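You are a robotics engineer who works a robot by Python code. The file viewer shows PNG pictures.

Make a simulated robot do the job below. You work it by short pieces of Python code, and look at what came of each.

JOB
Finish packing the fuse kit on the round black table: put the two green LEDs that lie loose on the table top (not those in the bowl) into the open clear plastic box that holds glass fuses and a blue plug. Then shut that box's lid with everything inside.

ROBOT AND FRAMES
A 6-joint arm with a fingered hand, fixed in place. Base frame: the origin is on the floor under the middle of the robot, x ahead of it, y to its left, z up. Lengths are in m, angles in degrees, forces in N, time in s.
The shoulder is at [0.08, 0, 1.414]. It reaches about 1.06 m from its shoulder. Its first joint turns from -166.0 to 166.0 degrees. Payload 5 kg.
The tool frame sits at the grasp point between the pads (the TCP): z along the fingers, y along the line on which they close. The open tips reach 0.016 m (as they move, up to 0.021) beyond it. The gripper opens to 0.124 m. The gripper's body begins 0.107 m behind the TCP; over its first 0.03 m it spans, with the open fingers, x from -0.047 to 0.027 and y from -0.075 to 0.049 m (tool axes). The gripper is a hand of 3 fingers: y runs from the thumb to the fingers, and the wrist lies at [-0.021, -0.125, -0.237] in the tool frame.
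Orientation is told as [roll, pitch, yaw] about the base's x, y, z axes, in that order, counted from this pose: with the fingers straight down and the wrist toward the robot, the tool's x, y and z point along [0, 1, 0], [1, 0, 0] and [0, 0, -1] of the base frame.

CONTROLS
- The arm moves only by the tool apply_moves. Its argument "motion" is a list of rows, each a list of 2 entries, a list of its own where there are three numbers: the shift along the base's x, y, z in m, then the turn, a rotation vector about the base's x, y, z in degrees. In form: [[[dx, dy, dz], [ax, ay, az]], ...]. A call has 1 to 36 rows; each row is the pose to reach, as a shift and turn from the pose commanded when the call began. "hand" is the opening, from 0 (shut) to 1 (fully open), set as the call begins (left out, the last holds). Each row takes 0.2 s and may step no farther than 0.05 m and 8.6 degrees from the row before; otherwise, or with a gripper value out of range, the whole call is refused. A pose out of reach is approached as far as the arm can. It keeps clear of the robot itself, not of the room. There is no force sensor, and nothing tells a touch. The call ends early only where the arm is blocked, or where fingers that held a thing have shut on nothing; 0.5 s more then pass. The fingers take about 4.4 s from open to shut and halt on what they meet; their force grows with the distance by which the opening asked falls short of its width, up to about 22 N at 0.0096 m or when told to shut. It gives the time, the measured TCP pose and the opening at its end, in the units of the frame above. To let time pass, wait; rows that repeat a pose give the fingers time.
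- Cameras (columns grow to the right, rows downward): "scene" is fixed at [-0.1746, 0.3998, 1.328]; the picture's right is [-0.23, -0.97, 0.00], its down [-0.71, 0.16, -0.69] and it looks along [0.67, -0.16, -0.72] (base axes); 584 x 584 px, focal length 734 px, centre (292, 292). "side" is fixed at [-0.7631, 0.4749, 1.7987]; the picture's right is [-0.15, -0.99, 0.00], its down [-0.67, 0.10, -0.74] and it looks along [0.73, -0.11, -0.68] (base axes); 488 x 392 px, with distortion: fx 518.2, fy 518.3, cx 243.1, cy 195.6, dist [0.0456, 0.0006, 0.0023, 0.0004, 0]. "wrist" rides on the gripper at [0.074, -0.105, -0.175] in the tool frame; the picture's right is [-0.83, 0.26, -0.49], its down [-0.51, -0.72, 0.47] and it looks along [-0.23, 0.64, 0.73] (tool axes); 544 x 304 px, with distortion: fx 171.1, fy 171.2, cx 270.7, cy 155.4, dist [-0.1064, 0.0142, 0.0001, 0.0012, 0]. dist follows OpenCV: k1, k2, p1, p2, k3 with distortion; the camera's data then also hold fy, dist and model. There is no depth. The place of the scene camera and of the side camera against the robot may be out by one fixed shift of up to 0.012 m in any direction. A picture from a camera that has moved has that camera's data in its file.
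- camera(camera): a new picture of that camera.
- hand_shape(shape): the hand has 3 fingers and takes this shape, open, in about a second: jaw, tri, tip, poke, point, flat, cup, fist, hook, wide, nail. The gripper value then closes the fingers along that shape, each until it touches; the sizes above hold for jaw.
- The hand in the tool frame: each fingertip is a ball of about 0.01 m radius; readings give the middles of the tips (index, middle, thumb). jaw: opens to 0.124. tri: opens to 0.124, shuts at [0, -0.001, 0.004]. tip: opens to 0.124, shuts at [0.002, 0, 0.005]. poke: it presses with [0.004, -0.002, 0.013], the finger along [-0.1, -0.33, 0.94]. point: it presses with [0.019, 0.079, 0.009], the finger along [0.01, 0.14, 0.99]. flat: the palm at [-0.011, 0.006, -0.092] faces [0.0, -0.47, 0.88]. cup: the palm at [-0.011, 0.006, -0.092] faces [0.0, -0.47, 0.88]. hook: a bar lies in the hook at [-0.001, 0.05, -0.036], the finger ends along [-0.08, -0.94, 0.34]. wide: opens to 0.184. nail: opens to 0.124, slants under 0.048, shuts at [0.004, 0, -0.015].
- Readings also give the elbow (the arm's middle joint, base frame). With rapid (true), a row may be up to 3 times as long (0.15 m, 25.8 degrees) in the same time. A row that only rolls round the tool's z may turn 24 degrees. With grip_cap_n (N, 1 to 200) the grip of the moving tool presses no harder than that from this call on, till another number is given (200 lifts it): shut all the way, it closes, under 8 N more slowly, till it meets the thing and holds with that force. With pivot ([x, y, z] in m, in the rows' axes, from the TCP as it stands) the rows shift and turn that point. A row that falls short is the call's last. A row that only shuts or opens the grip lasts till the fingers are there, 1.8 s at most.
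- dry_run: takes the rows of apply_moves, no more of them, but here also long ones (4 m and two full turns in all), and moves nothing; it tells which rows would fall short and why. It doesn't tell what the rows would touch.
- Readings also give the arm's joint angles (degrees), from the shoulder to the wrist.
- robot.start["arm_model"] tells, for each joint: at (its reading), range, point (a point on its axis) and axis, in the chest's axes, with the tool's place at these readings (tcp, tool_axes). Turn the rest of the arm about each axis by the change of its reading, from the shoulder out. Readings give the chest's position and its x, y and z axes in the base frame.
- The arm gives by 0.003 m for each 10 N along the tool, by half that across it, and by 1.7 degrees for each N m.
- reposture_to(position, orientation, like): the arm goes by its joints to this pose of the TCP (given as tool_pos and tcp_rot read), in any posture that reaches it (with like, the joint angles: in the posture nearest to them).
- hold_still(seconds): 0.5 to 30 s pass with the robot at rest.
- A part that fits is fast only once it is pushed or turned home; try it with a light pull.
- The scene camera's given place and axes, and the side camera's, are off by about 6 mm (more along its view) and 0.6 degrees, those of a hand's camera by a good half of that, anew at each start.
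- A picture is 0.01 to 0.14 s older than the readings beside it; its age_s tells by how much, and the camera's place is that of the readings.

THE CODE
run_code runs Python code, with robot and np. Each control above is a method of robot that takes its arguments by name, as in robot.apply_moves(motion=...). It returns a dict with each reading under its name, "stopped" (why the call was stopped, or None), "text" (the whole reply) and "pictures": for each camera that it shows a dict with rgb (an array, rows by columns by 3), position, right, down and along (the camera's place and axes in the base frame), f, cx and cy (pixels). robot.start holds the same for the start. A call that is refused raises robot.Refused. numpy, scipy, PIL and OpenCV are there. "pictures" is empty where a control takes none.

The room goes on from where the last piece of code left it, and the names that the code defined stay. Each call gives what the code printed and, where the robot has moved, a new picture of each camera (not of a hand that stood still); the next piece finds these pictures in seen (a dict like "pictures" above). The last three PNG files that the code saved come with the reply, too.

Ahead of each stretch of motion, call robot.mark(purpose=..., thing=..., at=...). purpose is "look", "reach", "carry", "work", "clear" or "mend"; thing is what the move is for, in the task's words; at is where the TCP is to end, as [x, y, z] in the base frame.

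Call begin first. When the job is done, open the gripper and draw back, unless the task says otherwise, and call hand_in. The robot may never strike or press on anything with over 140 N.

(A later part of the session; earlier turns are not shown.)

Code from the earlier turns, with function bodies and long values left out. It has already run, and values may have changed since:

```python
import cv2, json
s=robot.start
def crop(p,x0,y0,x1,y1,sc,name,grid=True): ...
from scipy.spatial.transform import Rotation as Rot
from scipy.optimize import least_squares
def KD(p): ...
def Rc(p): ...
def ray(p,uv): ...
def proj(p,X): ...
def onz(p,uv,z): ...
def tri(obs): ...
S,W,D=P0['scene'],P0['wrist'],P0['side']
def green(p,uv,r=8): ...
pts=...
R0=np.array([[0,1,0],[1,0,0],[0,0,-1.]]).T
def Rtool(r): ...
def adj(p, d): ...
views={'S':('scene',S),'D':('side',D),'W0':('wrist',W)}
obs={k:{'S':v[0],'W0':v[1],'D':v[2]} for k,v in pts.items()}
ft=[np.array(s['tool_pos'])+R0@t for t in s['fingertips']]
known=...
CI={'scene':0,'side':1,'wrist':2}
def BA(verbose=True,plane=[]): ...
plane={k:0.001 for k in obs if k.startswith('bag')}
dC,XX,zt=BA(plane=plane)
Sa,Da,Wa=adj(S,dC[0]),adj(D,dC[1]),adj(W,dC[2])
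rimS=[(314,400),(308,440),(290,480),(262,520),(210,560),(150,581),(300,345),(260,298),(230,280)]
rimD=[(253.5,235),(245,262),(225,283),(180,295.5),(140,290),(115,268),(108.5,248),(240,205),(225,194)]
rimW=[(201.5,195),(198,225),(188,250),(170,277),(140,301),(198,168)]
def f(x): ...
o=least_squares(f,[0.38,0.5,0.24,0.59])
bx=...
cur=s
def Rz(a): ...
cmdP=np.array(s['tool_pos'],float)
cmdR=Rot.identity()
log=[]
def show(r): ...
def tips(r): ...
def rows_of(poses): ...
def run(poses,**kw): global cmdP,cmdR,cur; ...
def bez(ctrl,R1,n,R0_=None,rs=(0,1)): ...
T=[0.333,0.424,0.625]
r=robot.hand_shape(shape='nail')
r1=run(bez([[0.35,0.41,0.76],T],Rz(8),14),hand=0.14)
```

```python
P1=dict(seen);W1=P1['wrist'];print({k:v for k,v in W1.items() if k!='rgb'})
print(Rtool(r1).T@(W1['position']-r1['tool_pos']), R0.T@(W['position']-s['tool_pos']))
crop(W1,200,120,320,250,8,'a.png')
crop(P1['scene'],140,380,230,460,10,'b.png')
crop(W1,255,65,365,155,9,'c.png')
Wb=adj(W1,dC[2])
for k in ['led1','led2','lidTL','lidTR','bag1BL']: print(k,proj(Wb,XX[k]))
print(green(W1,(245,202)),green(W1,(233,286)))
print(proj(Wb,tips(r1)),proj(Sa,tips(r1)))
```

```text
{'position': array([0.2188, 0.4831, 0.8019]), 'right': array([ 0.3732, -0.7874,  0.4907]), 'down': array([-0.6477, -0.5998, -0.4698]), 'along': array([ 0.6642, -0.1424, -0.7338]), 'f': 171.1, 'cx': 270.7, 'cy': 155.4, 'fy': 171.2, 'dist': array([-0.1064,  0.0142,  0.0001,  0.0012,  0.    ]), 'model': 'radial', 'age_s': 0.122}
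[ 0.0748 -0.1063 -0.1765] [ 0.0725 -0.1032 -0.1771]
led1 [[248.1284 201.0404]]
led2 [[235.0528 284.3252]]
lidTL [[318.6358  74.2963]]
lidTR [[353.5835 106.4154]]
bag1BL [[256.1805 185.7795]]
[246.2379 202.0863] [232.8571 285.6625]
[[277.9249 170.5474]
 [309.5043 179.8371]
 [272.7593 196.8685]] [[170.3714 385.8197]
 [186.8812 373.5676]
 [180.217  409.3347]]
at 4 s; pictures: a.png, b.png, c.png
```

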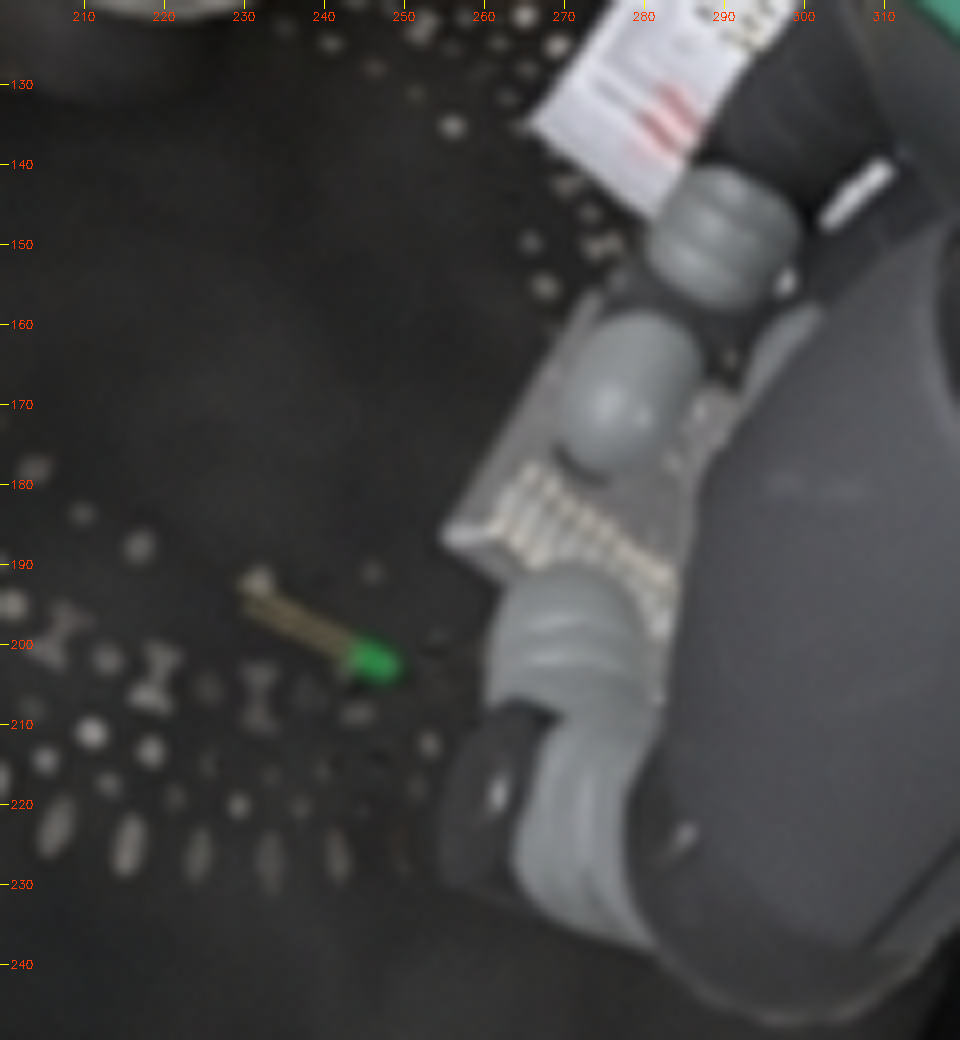

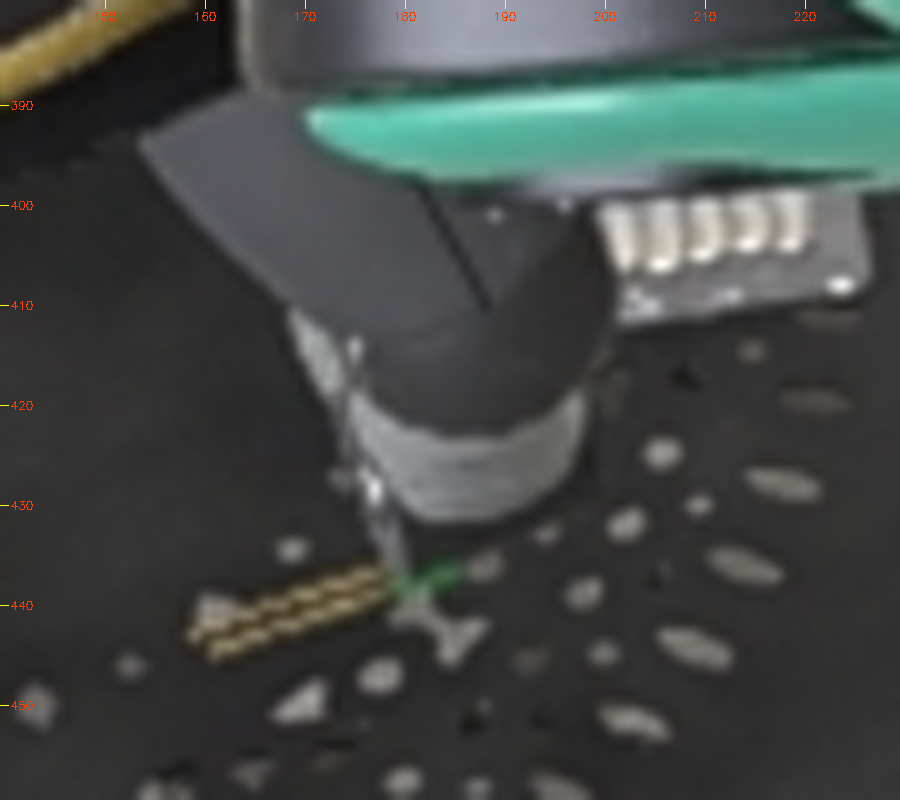

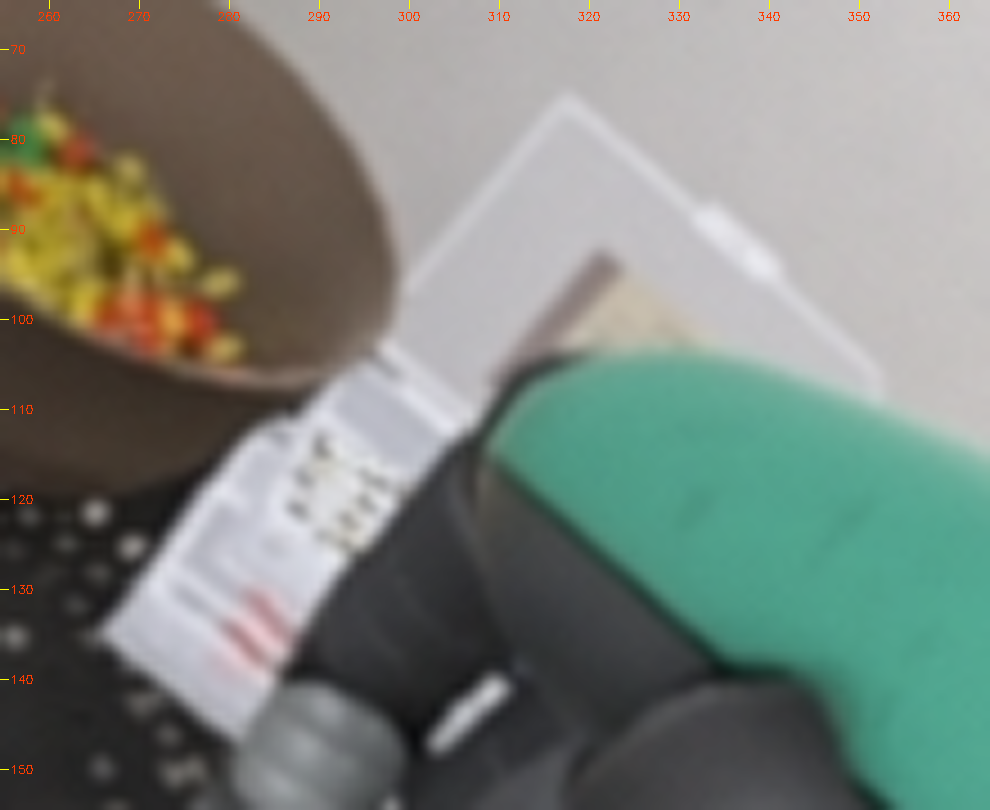

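```python
for i in range(3):
    c=robot.camera(camera='wrist');w=c['pictures']['wrist']
    print(c['text'] if i==0 else '');print(w['position'],w['along'])
    if 'tool_pos' in c: print(c['tool_pos'],c['tcp_rot'],Rtool(c).T@(w['position']-c['tool_pos']),(Rc(w)@Rtool(c)))
print(Rc(W)@R0)
crop(W1,130,100,290,304,5,'a.png')
crop(S,40,320,240,520,5,'b.png')
crop(W,0,150,160,280,6,'c.png')
```

```text
taken
[0.2188 0.4831 0.8019] [ 0.6642 -0.1424 -0.7338]

[0.2188 0.4831 0.8019] [ 0.6642 -0.1424 -0.7338]

[0.2188 0.4831 0.8019] [ 0.6642 -0.1424 -0.7338]
[[-0.8297  0.261  -0.4933]
 [-0.5069 -0.7222  0.4705]
 [-0.2335  0.6405  0.7317]]
at 4 s; pictures: a.png, b.png, c.png
```

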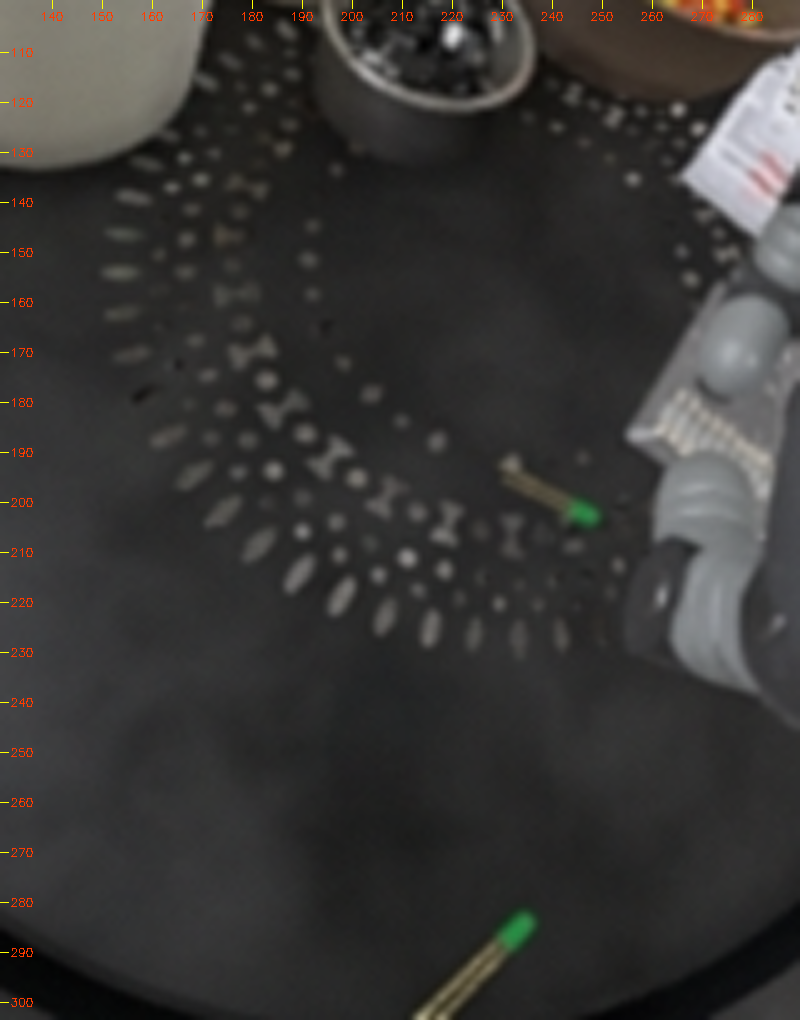

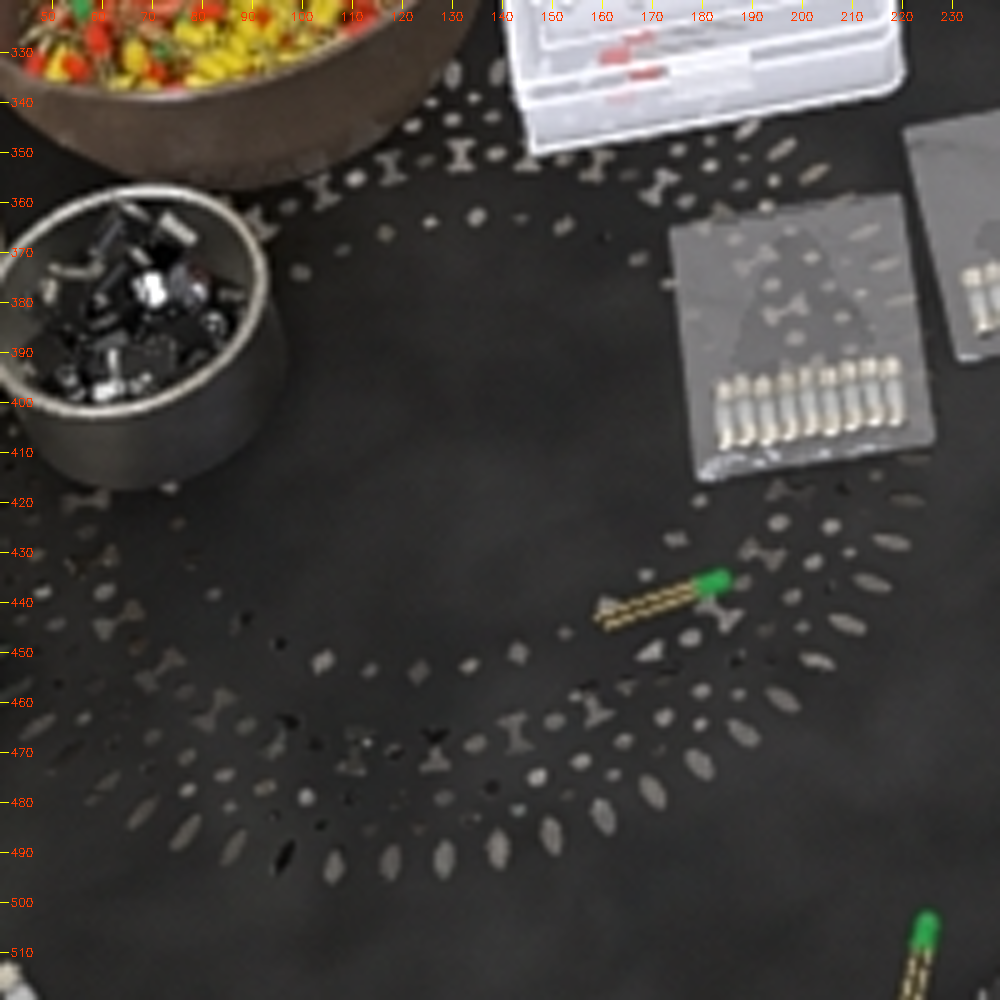

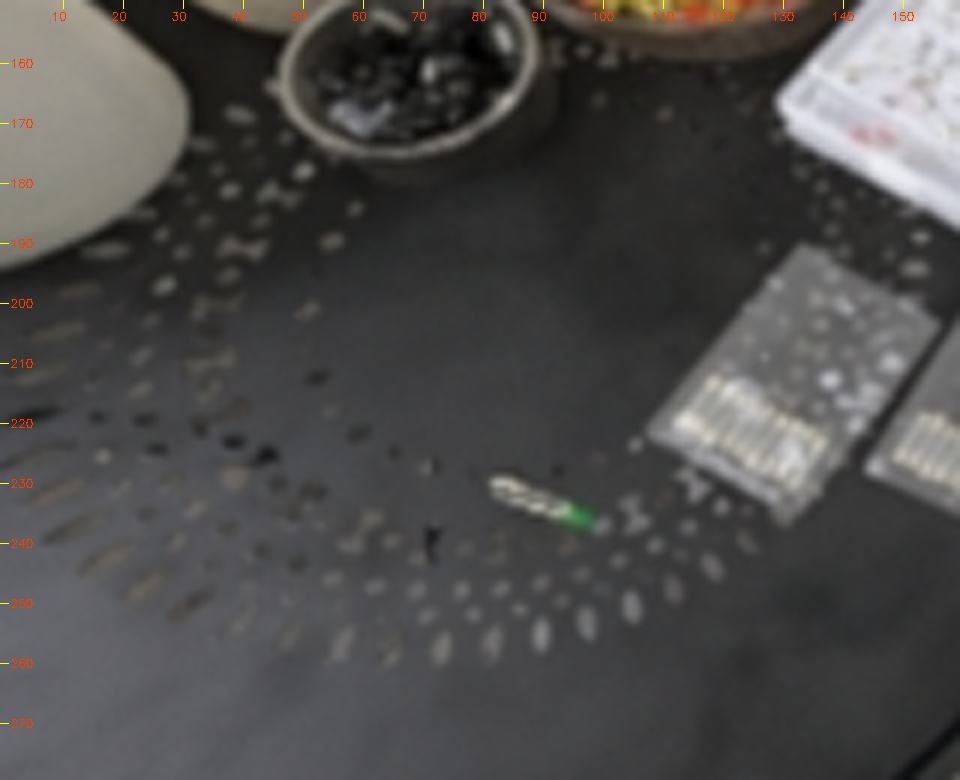

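```python
print(Rc(W1)@Rtool(r1))
RcT=Rot.from_matrix([(Rc(W)@R0).T,(Rc(W1)@Rtool(r1)).T]).mean().as_matrix();pcT=np.array([0.074,-0.105,-0.175])
def wv(p,r):
    q=dict(p);R=Rtool(r);q['position']=np.array(r['tool_pos'])+R@pcT;q['right'],q['down'],q['along']=(R@RcT).T;return q
views['W0']=('wrist',wv(W,s));views['W1']=('wrist',wv(W1,r1))
obs['led1']['W1']=green(W1,(245,202));obs['led2']['W1']=green(W1,(233,286));obs['led2'].pop('W0')
obs['lidTL']['W1']=(317.5,75.2);obs['latch']['W1']=(336.3,91.5);obs['bag1BL']['W1']=(254.3,186.5)
known.append(('W1',tips(r1)[0],(276.8,170.8),1.0))
dC,XX,zt=BA(False,plane)
def blob(p,uv,r):
    g=p['rgb'].astype(float).mean(2);uv=np.array(uv,float)
    for _ in range(4):
        u,v=np.round(uv).astype(int);R=int(r+1)
        if u-R<0 or v-R<0 or v+R>=g.shape[0] or u+R>=g.shape[1]: return uv,0
        sub=g[v-R:v+R+1,u-R:u+R+1];yy,xx=np.mgrid[v-R:v+R+1,u-R:u+R+1];m=np.hypot(xx-uv[0],yy-uv[1])<=r
        bg=np.percentile(sub,30);c=sub[m].max()-bg;w=np.clip(sub-bg-0.3*c,0,None)*m
        uv=np.array([(w*xx).sum(),(w*yy).sum()])/w.sum()
    return uv,c
holes=[(77,486),(86,489),(106.5,493),(118,492),(128.5,491),(139,489.5),(150,486.5),(160.3,483),(170.3,478),(179.5,472),(188.3,466.5),(196,459.3),(203,451.7),(209,444),(214,436),(218,428),(143.3,450),(123.5,454),(135,363),(152.3,364.5),(167,371)]
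def addholes(vs):
    Sa=adj(S,dC[0])
    for i,h in enumerate(holes):
        u,_=blob(S,h,5);X=onz(Sa,u,zt);o=obs.get('h%d'%i,{'S':u})
        for v in vs:
            p=adj(views[v][1],dC[2]);pr=proj(p,X)[0];uu,c=blob(p,pr,4.2)
            if 14<c<120 and np.linalg.norm(uu-pr)<1.6:o[v]=uu
        if len(o)>1: obs['h%d'%i]=o;plane['h%d'%i]=-0.0005
addholes(['W0','W1'])
dC,XX,zt=BA(True,plane)
```

```text
[[-0.8304  0.2597 -0.4931]
 [-0.5059 -0.7223  0.4714]
 [-0.2336  0.6409  0.7312]]
cost 22.802935245760107 n 253 zt 0.5592386716489494 0.0021578224804572523
[[-0.0005 -0.0041 -0.0003 -0.0055 -0.0096 -0.0012]
 [ 0.0031  0.0001  0.0008 -0.0023  0.0004 -0.0025]
 [ 0.0019  0.0008  0.0001 -0.0018  0.0071 -0.0027]]
led1 [0.3315 0.4288 0.5621] [0.0019 0.0009 0.0022] {'S': [-0.1, -0.1], 'W0': [-0.1, 0.3], 'D': [0.0, -0.1], 'W1': [0.0, -0.0]}
led2 [0.2294 0.3926 0.5622] [0.0017 0.0009 0.0022] {'S': [0.0, -0.1], 'D': [0.1, 0.0], 'W1': [-0.2, 0.0]}
lidTL [0.5825 0.4541 0.6786] [0.0024 0.0011 0.0021] {'S': [-0.1, -0.4], 'W0': [-0.0, 0.4], 'D': [-0.1, 0.4], 'W1': [-0.0, 0.0]}
lidTR [0.5842 0.3538 0.677 ] [0.0035 0.0011 0.0034] {'S': [-0.0, -0.1], 'W0': [0.1, 0.2], 'D': [-0.3, 0.0]}
latch [0.5783 0.4037 0.6814] [0.0024 0.0011 0.0021] {'S': [-0.3, 0.1], 'W0': [0.3, 0.2], 'D': [-0.1, 0.2], 'W1': [0.2, -0.1]}
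plugtip [0.5168 0.3869 0.5953] [0.0028 0.0011 0.0031] {'S': [0.3, 0.1], 'W0': [-0.2, -0.3], 'D': [-0.4, -0.0]}
plugend [0.5464 0.3686 0.5999] [0.0031 0.0012 0.0034] {'S': [-0.2, 0.1], 'W0': [0.2, 0.3], 'D': [-0.0, -0.4]}
bag2TL [0.4635 0.3617 0.5602] [0.0022 0.0011 0.0022] {'S': [0.2, 0.1], 'W0': [-0.1, -0.2], 'D': [-0.0, -0.3]}
bag2TR [0.4644 0.2999 0.5603] [0.0022 0.0011 0.0022] {'S': [0.1, 0.1], 'W0': [-0.1, -0.3], 'D': [0.0, -0.1]}
bag2BR [0.3846 0.3    0.5606] [0.002  0.0011 0.0022] {'S': [-0.0, 0.3], 'W0': [0.5, -0.2], 'D': [-0.2, 0.2]}
bag2BL [0.3834 0.3599 0.5602] [0.002  0.001  0.0022] {'S': [0.1, 0.1], 'W0': [-0.1, -0.2], 'D': [0.1, -0.2]}
bag1BL [0.3627 0.4291 0.56  ] [0.002  0.0009 0.0022] {'S': [0.2, -0.1], 'W0': [-0.5, -0.3], 'D': [-0.0, -0.2], 'W1': [0.1, 0.2]}
bag1TL [0.4439 0.427  0.5603] [0.0021 0.0011 0.0022] {'S': [0.0, -0.0], 'W0': [0.0, -0.1], 'D': [0.0, 0.3]}
bag1TR [0.4419 0.3659 0.5603] [0.0021 0.0011 0.0022] {'S': [-0.3, -0.0], 'W0': [0.3, 0.3], 'D': [0.2, 0.0]}
bag1BR [0.3587 0.3696 0.5611] [0.0021 0.001  0.0023] {'S': [-0.1, 1.2], 'W0': [0.9, -0.9], 'D': [0.1, 0.1]}
orTL [0.7354 0.2041 0.5626] [0.0095 0.0024 0.0088] {'S': [-0.1, -0.1], 'W0': [-0.1, -0.0], 'D': [0.2, 0.2]}
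orTR [0.7342 0.1387 0.5592] [0.0097 0.0033 0.0092] {'S': [-0.0, 0.0], 'W0': [0.1, 0.0]}
h0 [0.2941 0.5558 0.5586] [0.0019 0.001  0.0023] {'S': [0.2, -0.2], 'W1': [-0.3, -0.0]}
h3 [0.2753 0.5102 0.5588] [0.0018 0.0009 0.0023] {'S': [-0.1, 0.1], 'W1': [0.2, 0.0]}
h4 [0.2735 0.4981 0.5588] [0.0018 0.0009 0.0023] {'S': [-0.0, 0.1], 'W1': [0.1, -0.1]}
h5 [0.2732 0.4856 0.5588] [0.0018 0.0009 0.0023] {'S': [0.0, 0.0], 'W1': [-0.0, -0.0]}
h6 [0.2744 0.4732 0.5586] [0.0018 0.0009 0.0023] {'S': [0.0, -0.2], 'W1': [-0.1, 0.1]}
h7 [0.2767 0.4608 0.5585] [0.0018 0.0009 0.0023] {'S': [0.2, 0.1], 'W0': [-0.3, 0.1], 'W1': [0.2, -0.4]}
h8 [0.2797 0.4489 0.5589] [0.0018 0.0009 0.0023] {'S': [0.3, 0.2], 'W0': [-0.2, -1.1], 'W1': [-0.0, 0.3]}
h9 [0.2851 0.4378 0.5587] [0.0018 0.0009 0.0022] {'S': [-0.1, 0.0], 'W0': [-0.0, -0.0], 'W1': [0.1, 0.1]}
h10 [0.291  0.4267 0.5586] [0.0018 0.0009 0.0022] {'S': [-0.1, -0.1], 'W0': [-0.0, 0.4], 'W1': [0.0, -0.2]}
h11 [0.2978 0.4162 0.5586] [0.0018 0.0009 0.0022] {'S': [-0.0, -0.2], 'W0': [-0.0, 0.3], 'W1': [-0.0, -0.1]}
h12 [0.3061 0.4069 0.5588] [0.0019 0.001  0.0022] {'S': [-0.1, 0.0], 'W0': [0.1, 0.1]}
h13 [0.3152 0.3984 0.5586] [0.0019 0.001  0.0022] {'S': [-0.1, -0.1], 'W0': [-0.0, 0.2]}
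h14 [0.3249 0.3908 0.5587] [0.0019 0.001  0.0022] {'S': [0.0, -0.0], 'W0': [-0.1, 0.0]}
h15 [0.3357 0.3845 0.5587] [0.0019 0.001  0.0022] {'S': [-0.1, -0.1], 'W0': [0.0, 0.2]}
h16 [0.3245 0.477  0.5588] [0.0019 0.0009 0.0023] {'S': [-0.2, -0.1], 'W0': [0.3, 0.4], 'W1': [-0.1, -0.0]}
h17 [0.3247 0.5005 0.5587] [0.002  0.0009 0.0023] {'S': [0.0, -0.2], 'W1': [-0.2, 0.1]}
h18 [0.4599 0.4767 0.5587] [0.0023 0.0011 0.0023] {'S': [0.0, 0.1], 'W1': [0.1, -0.1]}
h20 [0.4363 0.4363 0.5587] [0.0023 0.001  0.0023] {'S': [0.0, 0.0], 'W1': [0.0, -0.1]}
S [-0.1  0.2]
S [ 0.8 -1.9]
D [0.6 0.4]
D [ 0.7 -0.3]
W0 [-0.1 -0.1]
W0 [ 0.1 -0.4]
W1 [-0.7  0.5]
at 4 s; pictures: none, as the robot has not moved
```

```python
robot.mark(purpose='reach',thing='first loose green LED',at=[0.3315,0.425,0.555])
r2=run(bez([[0.3315,0.425,0.561]],Rz(8),6))
W2=robot.camera(camera='wrist')['pictures']['wrist']
views['W2']=('wrist',wv(W2,r2));Wb=adj(views['W2'][1],dC[2])
print(proj(Wb,XX['led1']),proj(Wb,tips(r2)),proj(Wb,XX['led2']))
crop(W2,230,145,310,225,12,'a.png')
```

```text
stopped None t 5.8 pos [0.3316, 0.4244, 0.5616] rot [0.1, 0.2, 7.9] w 0.0175
 tips [[0.0053, 0.0187, -0.0147], [-0.0133, -0.0038, -0.057], [0.003, -0.0185, -0.0166]] 
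 world [[0.3494, 0.4322, 0.5762], [0.3299, 0.4106, 0.6186], [0.3129, 0.4248, 0.5783]] 
 q [-71.2, 8.8, 0.0, 52.7, -42.9, -51.7, 87.9]  cmd [0.3315 0.425  0.561 ]
[[267.2593 187.6852]] [[276.131  171.2874]
 [307.7828 180.789 ]
 [270.7237 197.8693]] [[256.2335 292.0588]]
at 6 s; pictures: scene, wrist, side, a.png
```

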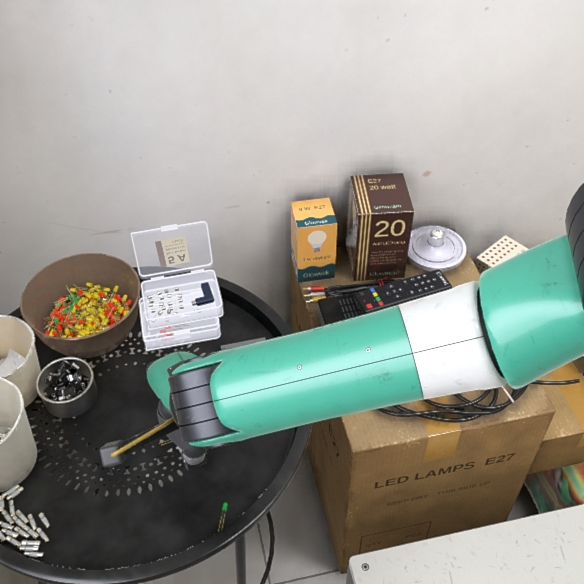

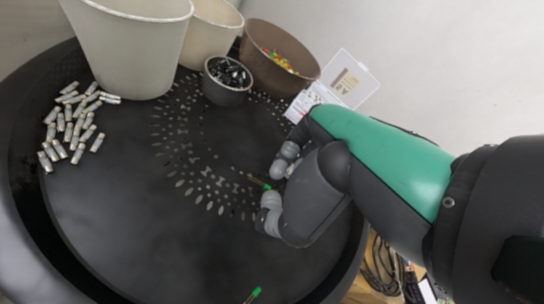

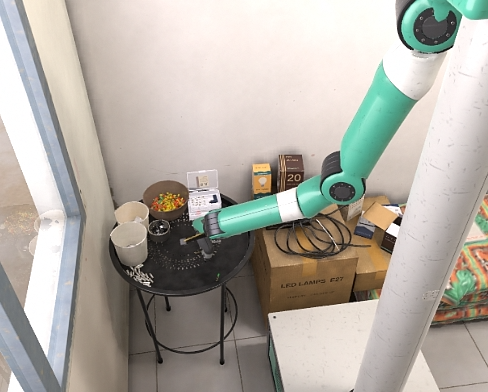

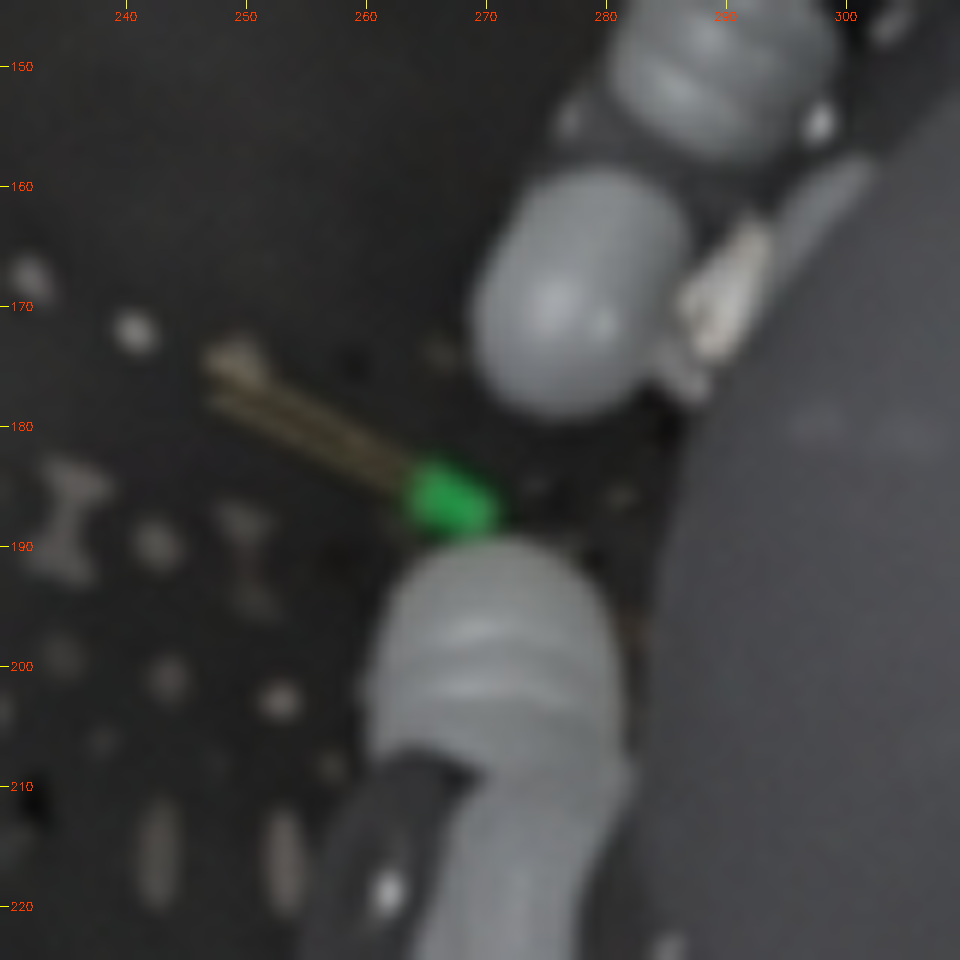

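```python
obs['led1']['W2']=green(W2,(267,186));obs['led2']['W2']=green(W2,(256,291))
print(obs['led1']['W2'],obs['led2']['W2'])
addholes(['W2'])
dC,XX,zt=BA(False,plane);print(dC,zt,XX['led1'],XX['led2'])
for v in ['W0','W1','W2']:
    p=adj(views[v][1],dC[2]);e=np.array([proj(p,XX[n])[0]-obs[n][v] for n in obs if v in obs[n]]);print(v,len(e),e.mean(0),e.std(0))
Wb=adj(views['W2'][1],dC[2])
for z in (0.560,0.562,0.564):
    L=onz(Wb,obs['led1']['W2'],z);print(L,Rtool(r2).T@(L-r2['tool_pos']))
print(proj(Wb,tips(r2)));print(Rtool(r2).T@(W2['position']-r2['tool_pos']))
A=onz(Wb,(271,187.6),zt+.003);C=onz(Wb,(247,175.7),zt+.001);print(np.degrees(np.arctan2(*(A-C)[[1,0]])))
crop(W2,275,35,390,135,8,'a.png')
```

```text
[267.1771 186.4458] [256.2972 291.1772]
[[ 0.0023 -0.0037  0.0011 -0.0046 -0.0134 -0.0013]
 [ 0.0047  0.0001  0.0025 -0.002  -0.001  -0.003 ]
 [ 0.0029  0.0022  0.0005  0.0033  0.0036 -0.0016]] 0.5598288034527581 [0.332  0.4292 0.5627] [0.2301 0.3927 0.5626]
W0 26 [0.0372 0.0329] [0.278  0.3457]
W1 19 [-0.0451 -0.2616] [0.1659 0.2225]
W2 10 [0.1033 0.3396] [0.3253 0.2155]
[0.3343 0.4287 0.56  ] [0.0039 0.0033 0.0016]
[0.333  0.4293 0.562 ] [ 0.0047  0.002  -0.0004]
[0.3317 0.4299 0.564 ] [ 0.0054  0.0008 -0.0024]
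[[275.9406 171.1108]
 [307.5467 180.3827]
 [270.4435 197.6673]]
[ 0.0726 -0.1051 -0.1758]
-81.00472567476241
at 6 s; pictures: a.png
```

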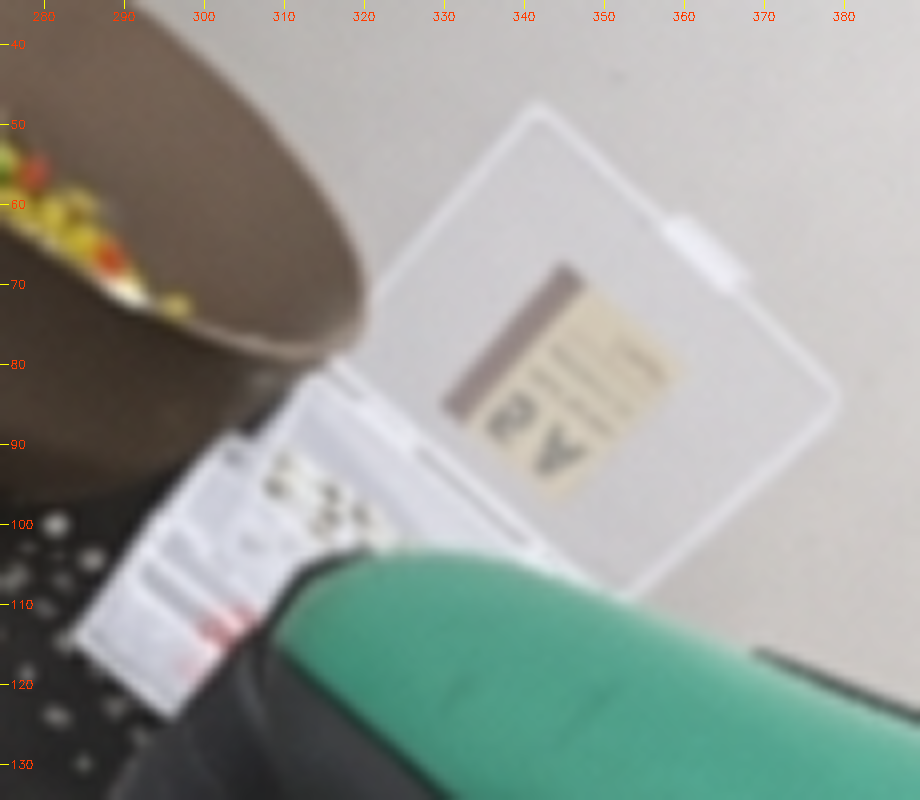

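```python
r3=run(bez([[0.3324,0.4256,0.5538]],Rz(8),3))
W3=robot.camera(camera='wrist')['pictures']['wrist']
crop(W3,230,145,310,225,12,'a.png');print(green(W3,(269,185)))
```

```text
stopped None t 6.8 pos [0.332, 0.4238, 0.5541] rot [0.1, 0.1, 7.8] w 0.0175
 tips [[0.0053, 0.0187, -0.0147], [-0.0133, -0.0038, -0.057], [0.003, -0.0185, -0.0166]] 
 world [[0.3498, 0.4316, 0.5688], [0.3302, 0.41, 0.6111], [0.3133, 0.4242, 0.5707]] 
 q [-70.9, 9.7, 0.0, 50.2, -43.8, -50.4, 89.0]  cmd [0.3324 0.4256 0.5538]
[269.3859 185.9351]
at 7 s; pictures: scene, wrist, side, a.png
```

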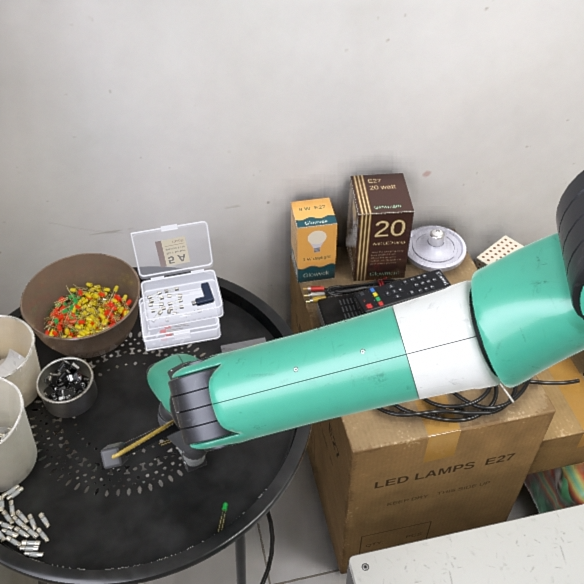

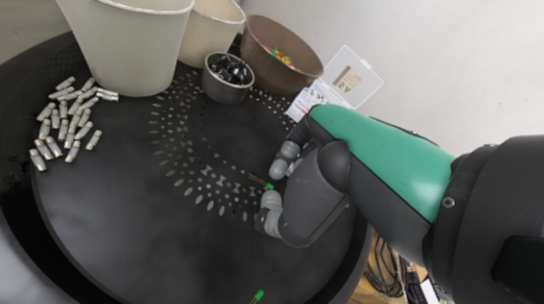

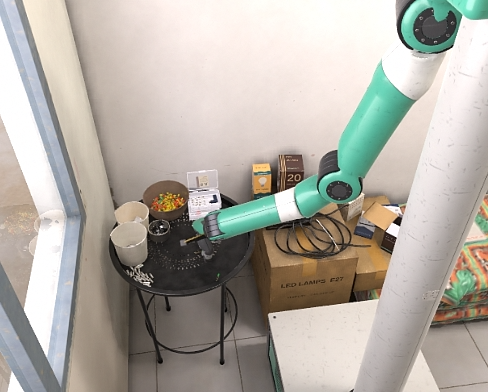

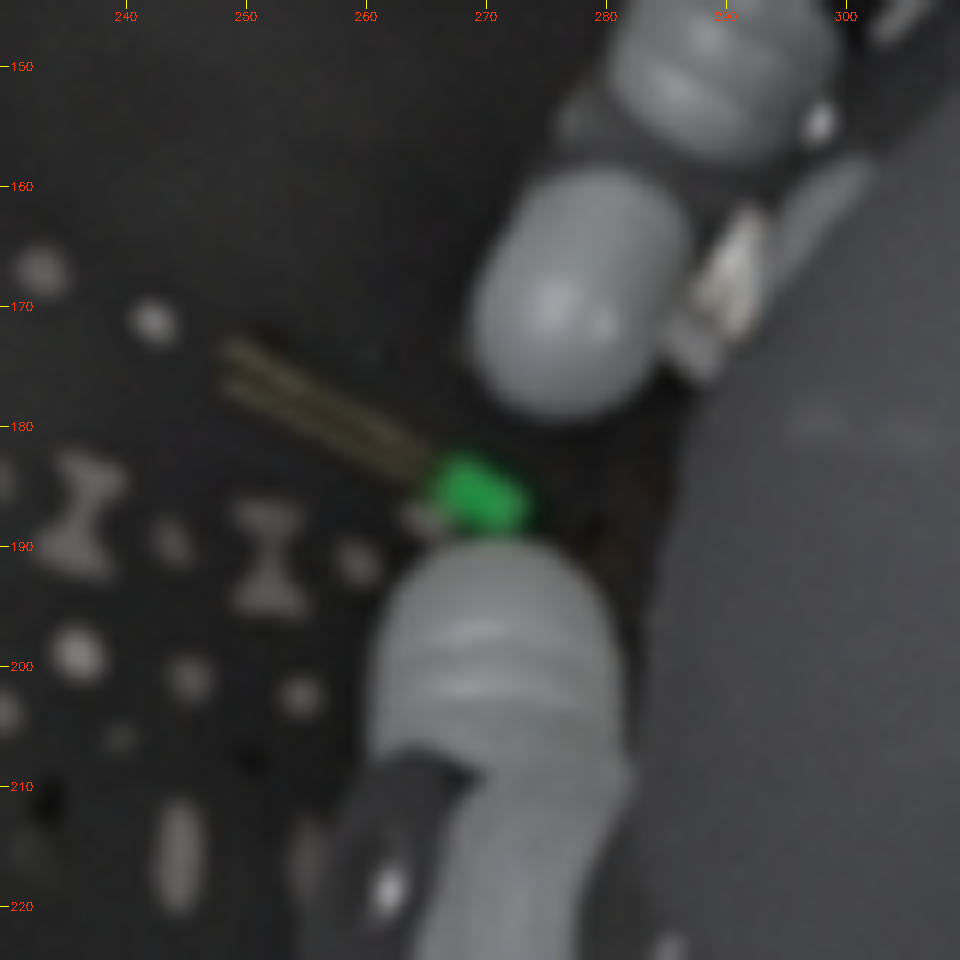

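```python
Wb=adj(wv(W3,r3),dC[2]);L=onz(Wb,green(W3,(269,185)),0.562);print(L,Rtool(r3).T@(L-r3['tool_pos']))
r4=run(bez([[0.3324,0.4262,0.5518]],Rz(8),1))
W4=robot.camera(camera='wrist')['pictures']['wrist']
crop(W4,230,145,310,225,12,'a.png');print(green(W4,(269,185)))
Wb=adj(wv(W4,r4),dC[2]);L=onz(Wb,green(W4,(269,185)),0.562);print(L,Rtool(r4).T@(L-r4['tool_pos']))
```

```text
[0.3309 0.4287 0.562 ] [ 0.005  -0.0004 -0.0079]
stopped None t 7.4 pos [0.3331, 0.4244, 0.553] rot [0.3, 0.2, 7.8] w 0.0175
 tips [[0.0053, 0.0187, -0.0147], [-0.0133, -0.0038, -0.057], [0.003, -0.0185, -0.0166]] 
 world [[0.351, 0.4321, 0.5677], [0.3314, 0.4104, 0.6099], [0.3144, 0.4248, 0.5697]] 
 q [-71.0, 10.2, 0.0, 49.3, -44.1, -50.1, 89.5]  cmd [0.3324 0.4262 0.5518]
[270.6512 185.9466]
[0.3323 0.4281 0.562 ] [ 0.0039 -0.0003 -0.009 ]
at 7 s; pictures: scene, wrist, side, a.png
```

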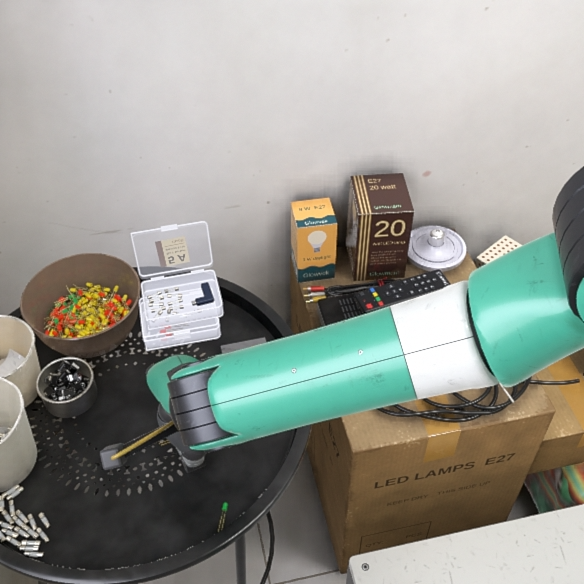

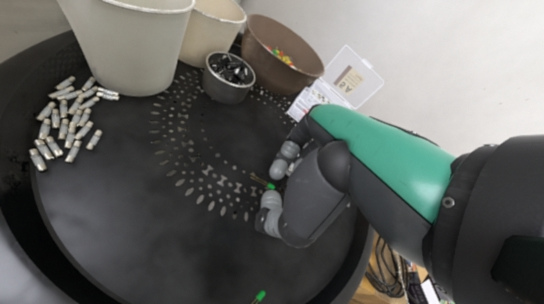

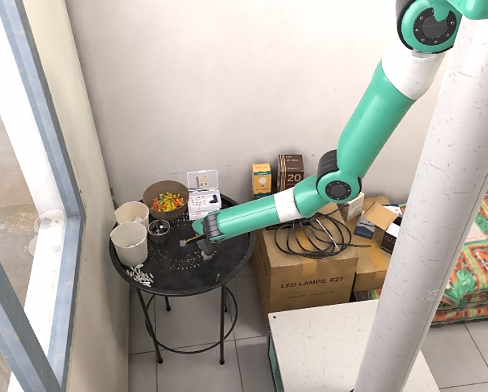

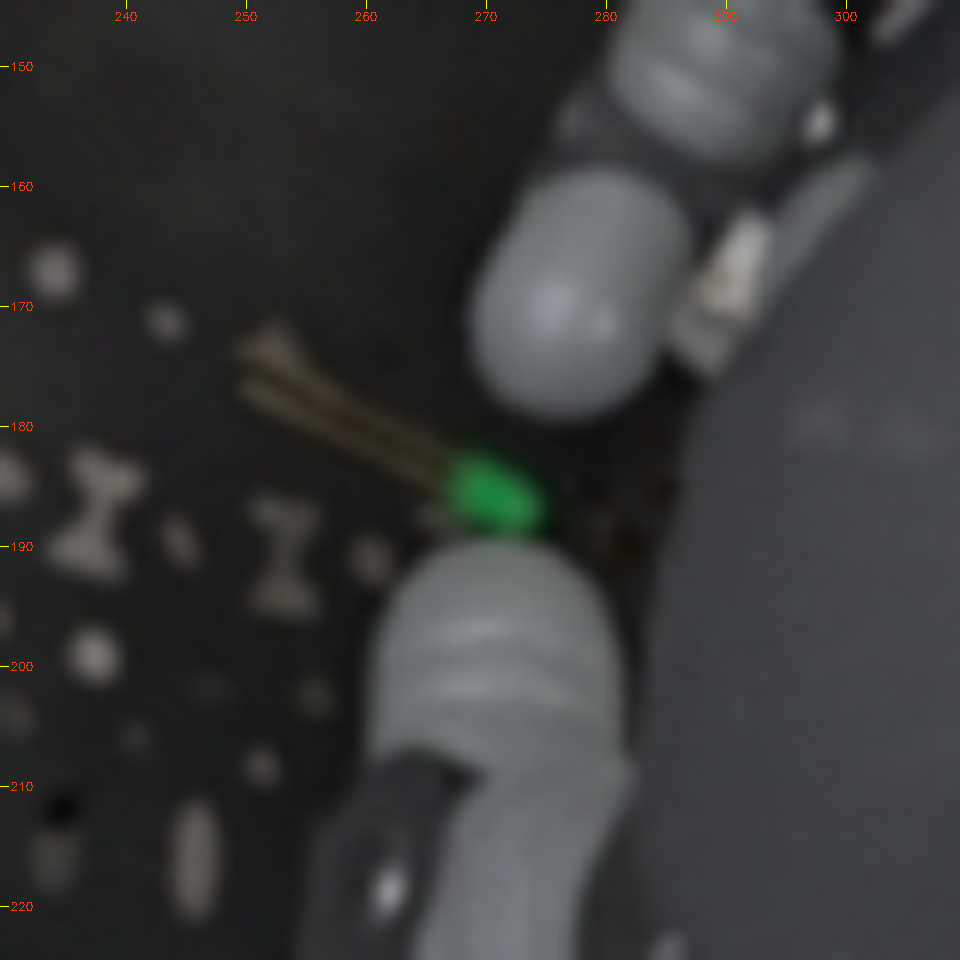

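```python
am=s['arm_model']
def fk(q):
    R=np.eye(3);t=np.zeros(3);pts_=[]
    for i in range(7):
        ax=np.array(am['axis'][i]);p=np.array(am['point'][i]);pts_.append(R@p+t+[0,0,1.413])
        Ri=Rot.from_rotvec(ax*np.radians(q[i]-am['at'][i])).as_matrix();t=t+R@(p-Ri@p);R=R@Ri
    return R@np.array(am['tcp'])+t+[0,0,1.413],R,pts_
for r in (r1,r2,r3,r4): print(fk(r['joint angles'])[0],r['tool_pos'],r['elbow'])
for w,r in((W1,r1),(W2,r2),(W3,r3),(W4,r4)):print(w['position'])
def relpose(Wa_,ra,Wb_,rb):
    pa=adj(wv(Wa_,ra),dC[2])
    ga,gb=[cv2.cvtColor(w['rgb'],cv2.COLOR_RGB2GRAY).astype(np.float32) for w in(Wa_,Wb_)]
    def nm(g):
        g=np.log(g+10);return np.clip(128+120*(cv2.GaussianBlur(g,(0,0),0.7)-cv2.GaussianBlur(g,(0,0),5)),0,255).astype(np.uint8)
    ga,gb=nm(ga),nm(gb)
    m=np.zeros(ga.shape,np.uint8);m[105:230,145:250]=1;m[80:180,25:120]=1;m[280:300,235:275]=1
    f=cv2.goodFeaturesToTrack(ga,150,0.03,5,mask=m)
    g,st,_=cv2.calcOpticalFlowPyrLK(ga,gb,f,None,winSize=(13,13),maxLevel=1)
    f,g=f[st[:,0]>0,0],g[st[:,0]>0,0]
    X=np.array([onz(pa,u,zt+(0.004 if u[0]<130 else 0)) for u in f])
    def res(x):
        q=dict(pa);q['position']=pa['position']+x;return (proj(q,X)-g).ravel()
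    o=least_squares(res,np.zeros(3),x_scale=.001,loss='soft_l1',f_scale=0.2);return o.x*1000,len(f),np.median(abs(o.fun))
print(relpose(W2,r2,W3,r3),relpose(W3,r3,W4,r4))
```

```text
[0.3337 0.4241 0.6253] [0.3337, 0.4238, 0.6249] [0.099, 0.0613, 1.0048]
[0.331  0.4241 0.5608] [0.3316, 0.4244, 0.5616] [0.1144, 0.0973, 1.0116]
[0.3332 0.4235 0.5541] [0.332, 0.4238, 0.5541] [0.1173, 0.1024, 1.0109]
[0.3334 0.426  0.5531] [0.3331, 0.4244, 0.553] [0.1189, 0.1052, 1.012]
[0.2188 0.4831 0.8019]
[0.2182 0.4817 0.7379]
[0.2198 0.4819 0.7306]
[0.2212 0.4819 0.7305]
(array([ 1.9752,  0.246 , -6.4593]), 150, np.float64(0.11897234556957414)) (array([-0.1092,  0.9737, -1.4015]), 150, np.float64(0.07822541568165065))
at 7 s; pictures: none, as the robot has not moved
```

```python
p=cmdP+[0,0,-0.0004]
r5=run([(p,cmdR)]*2,hand=0,grip_cap_n=5)
W5=robot.camera(camera='wrist')['pictures']['wrist']
crop(W5,230,145,310,225,12,'a.png');print(relpose(W4,r4,W5,r5))
```

```text
stopped None t 8.9 pos [0.333, 0.424, 0.5531] rot [0.3, 0.2, 7.8] w 0.0002
 tips [[0.0071, 0.0061, -0.0147], [-0.0125, -0.0049, -0.0596], [0.0025, -0.0108, -0.0173]] 
 world [[0.3381, 0.4318, 0.5678], [0.3301, 0.4107, 0.6127], [0.322, 0.4249, 0.5705]] 
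 q [-71.0, 10.1, 0.0, 49.4, -44.1, -50.1, 89.5]  cmd [0.3324 0.4262 0.5514]
(array([-0.07  , -0.3736,  0.0931]), 150, np.float64(0.08021978341288616))
at 9 s; pictures: scene, wrist, side, a.png
```

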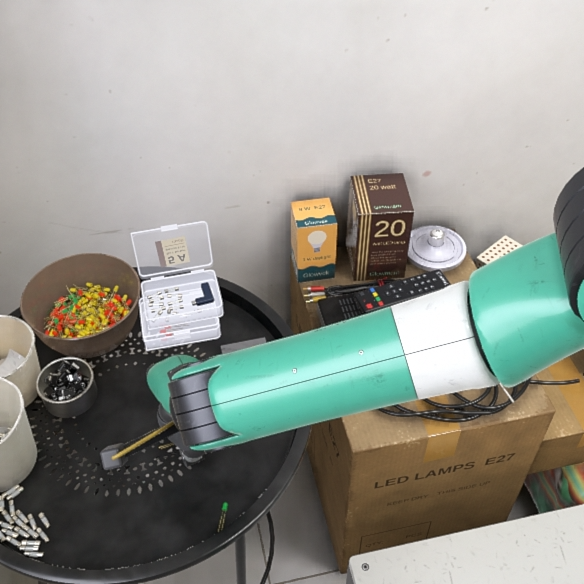

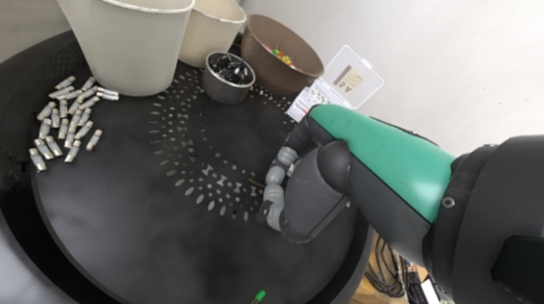

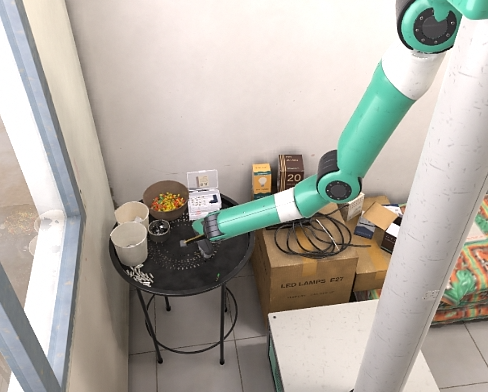

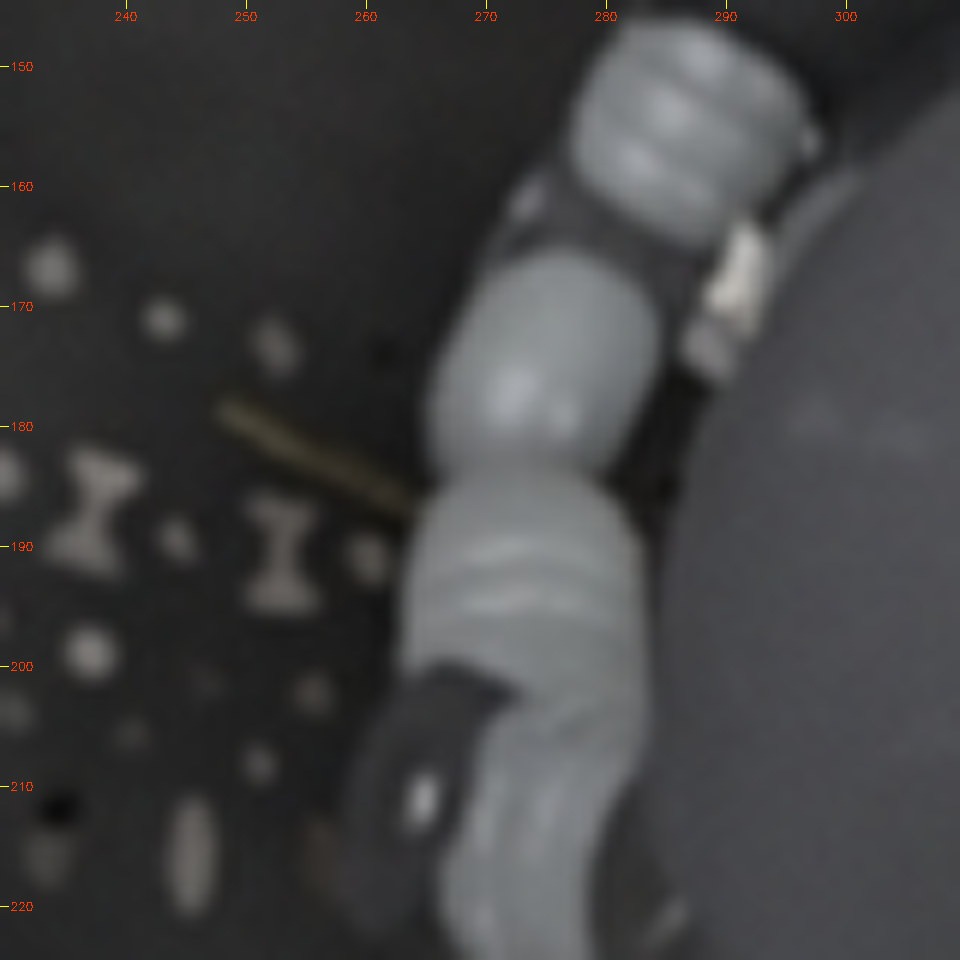

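```python
robot.mark(purpose='carry',thing='first loose green LED',at=[0.3324,0.4262,0.5834])
p=cmdP.copy()
r6=run([(p+[0,0,0.008*i],cmdR) for i in range(1,5)])
W6=robot.camera(camera='wrist')['pictures']['wrist']
crop(W6,230,145,310,225,12,'a.png')
```

```text
stopped None t 10.2 pos [0.3338, 0.424, 0.5851] rot [0.3, 0.2, 7.8] w 0.0002
 tips [[0.0059, 0.0052, -0.0145], [-0.0135, -0.0036, -0.067], [0.0025, -0.0108, -0.0173]] 
 world [[0.3382, 0.4305, 0.5996], [0.3323, 0.4098, 0.652], [0.3228, 0.4249, 0.6025]] 
 q [-71.0, 6.7, 0.0, 59.8, -40.4, -55.2, 83.6]  cmd [0.3324 0.4262 0.5834]
at 11 s; pictures: scene, wrist, side, a.png
```

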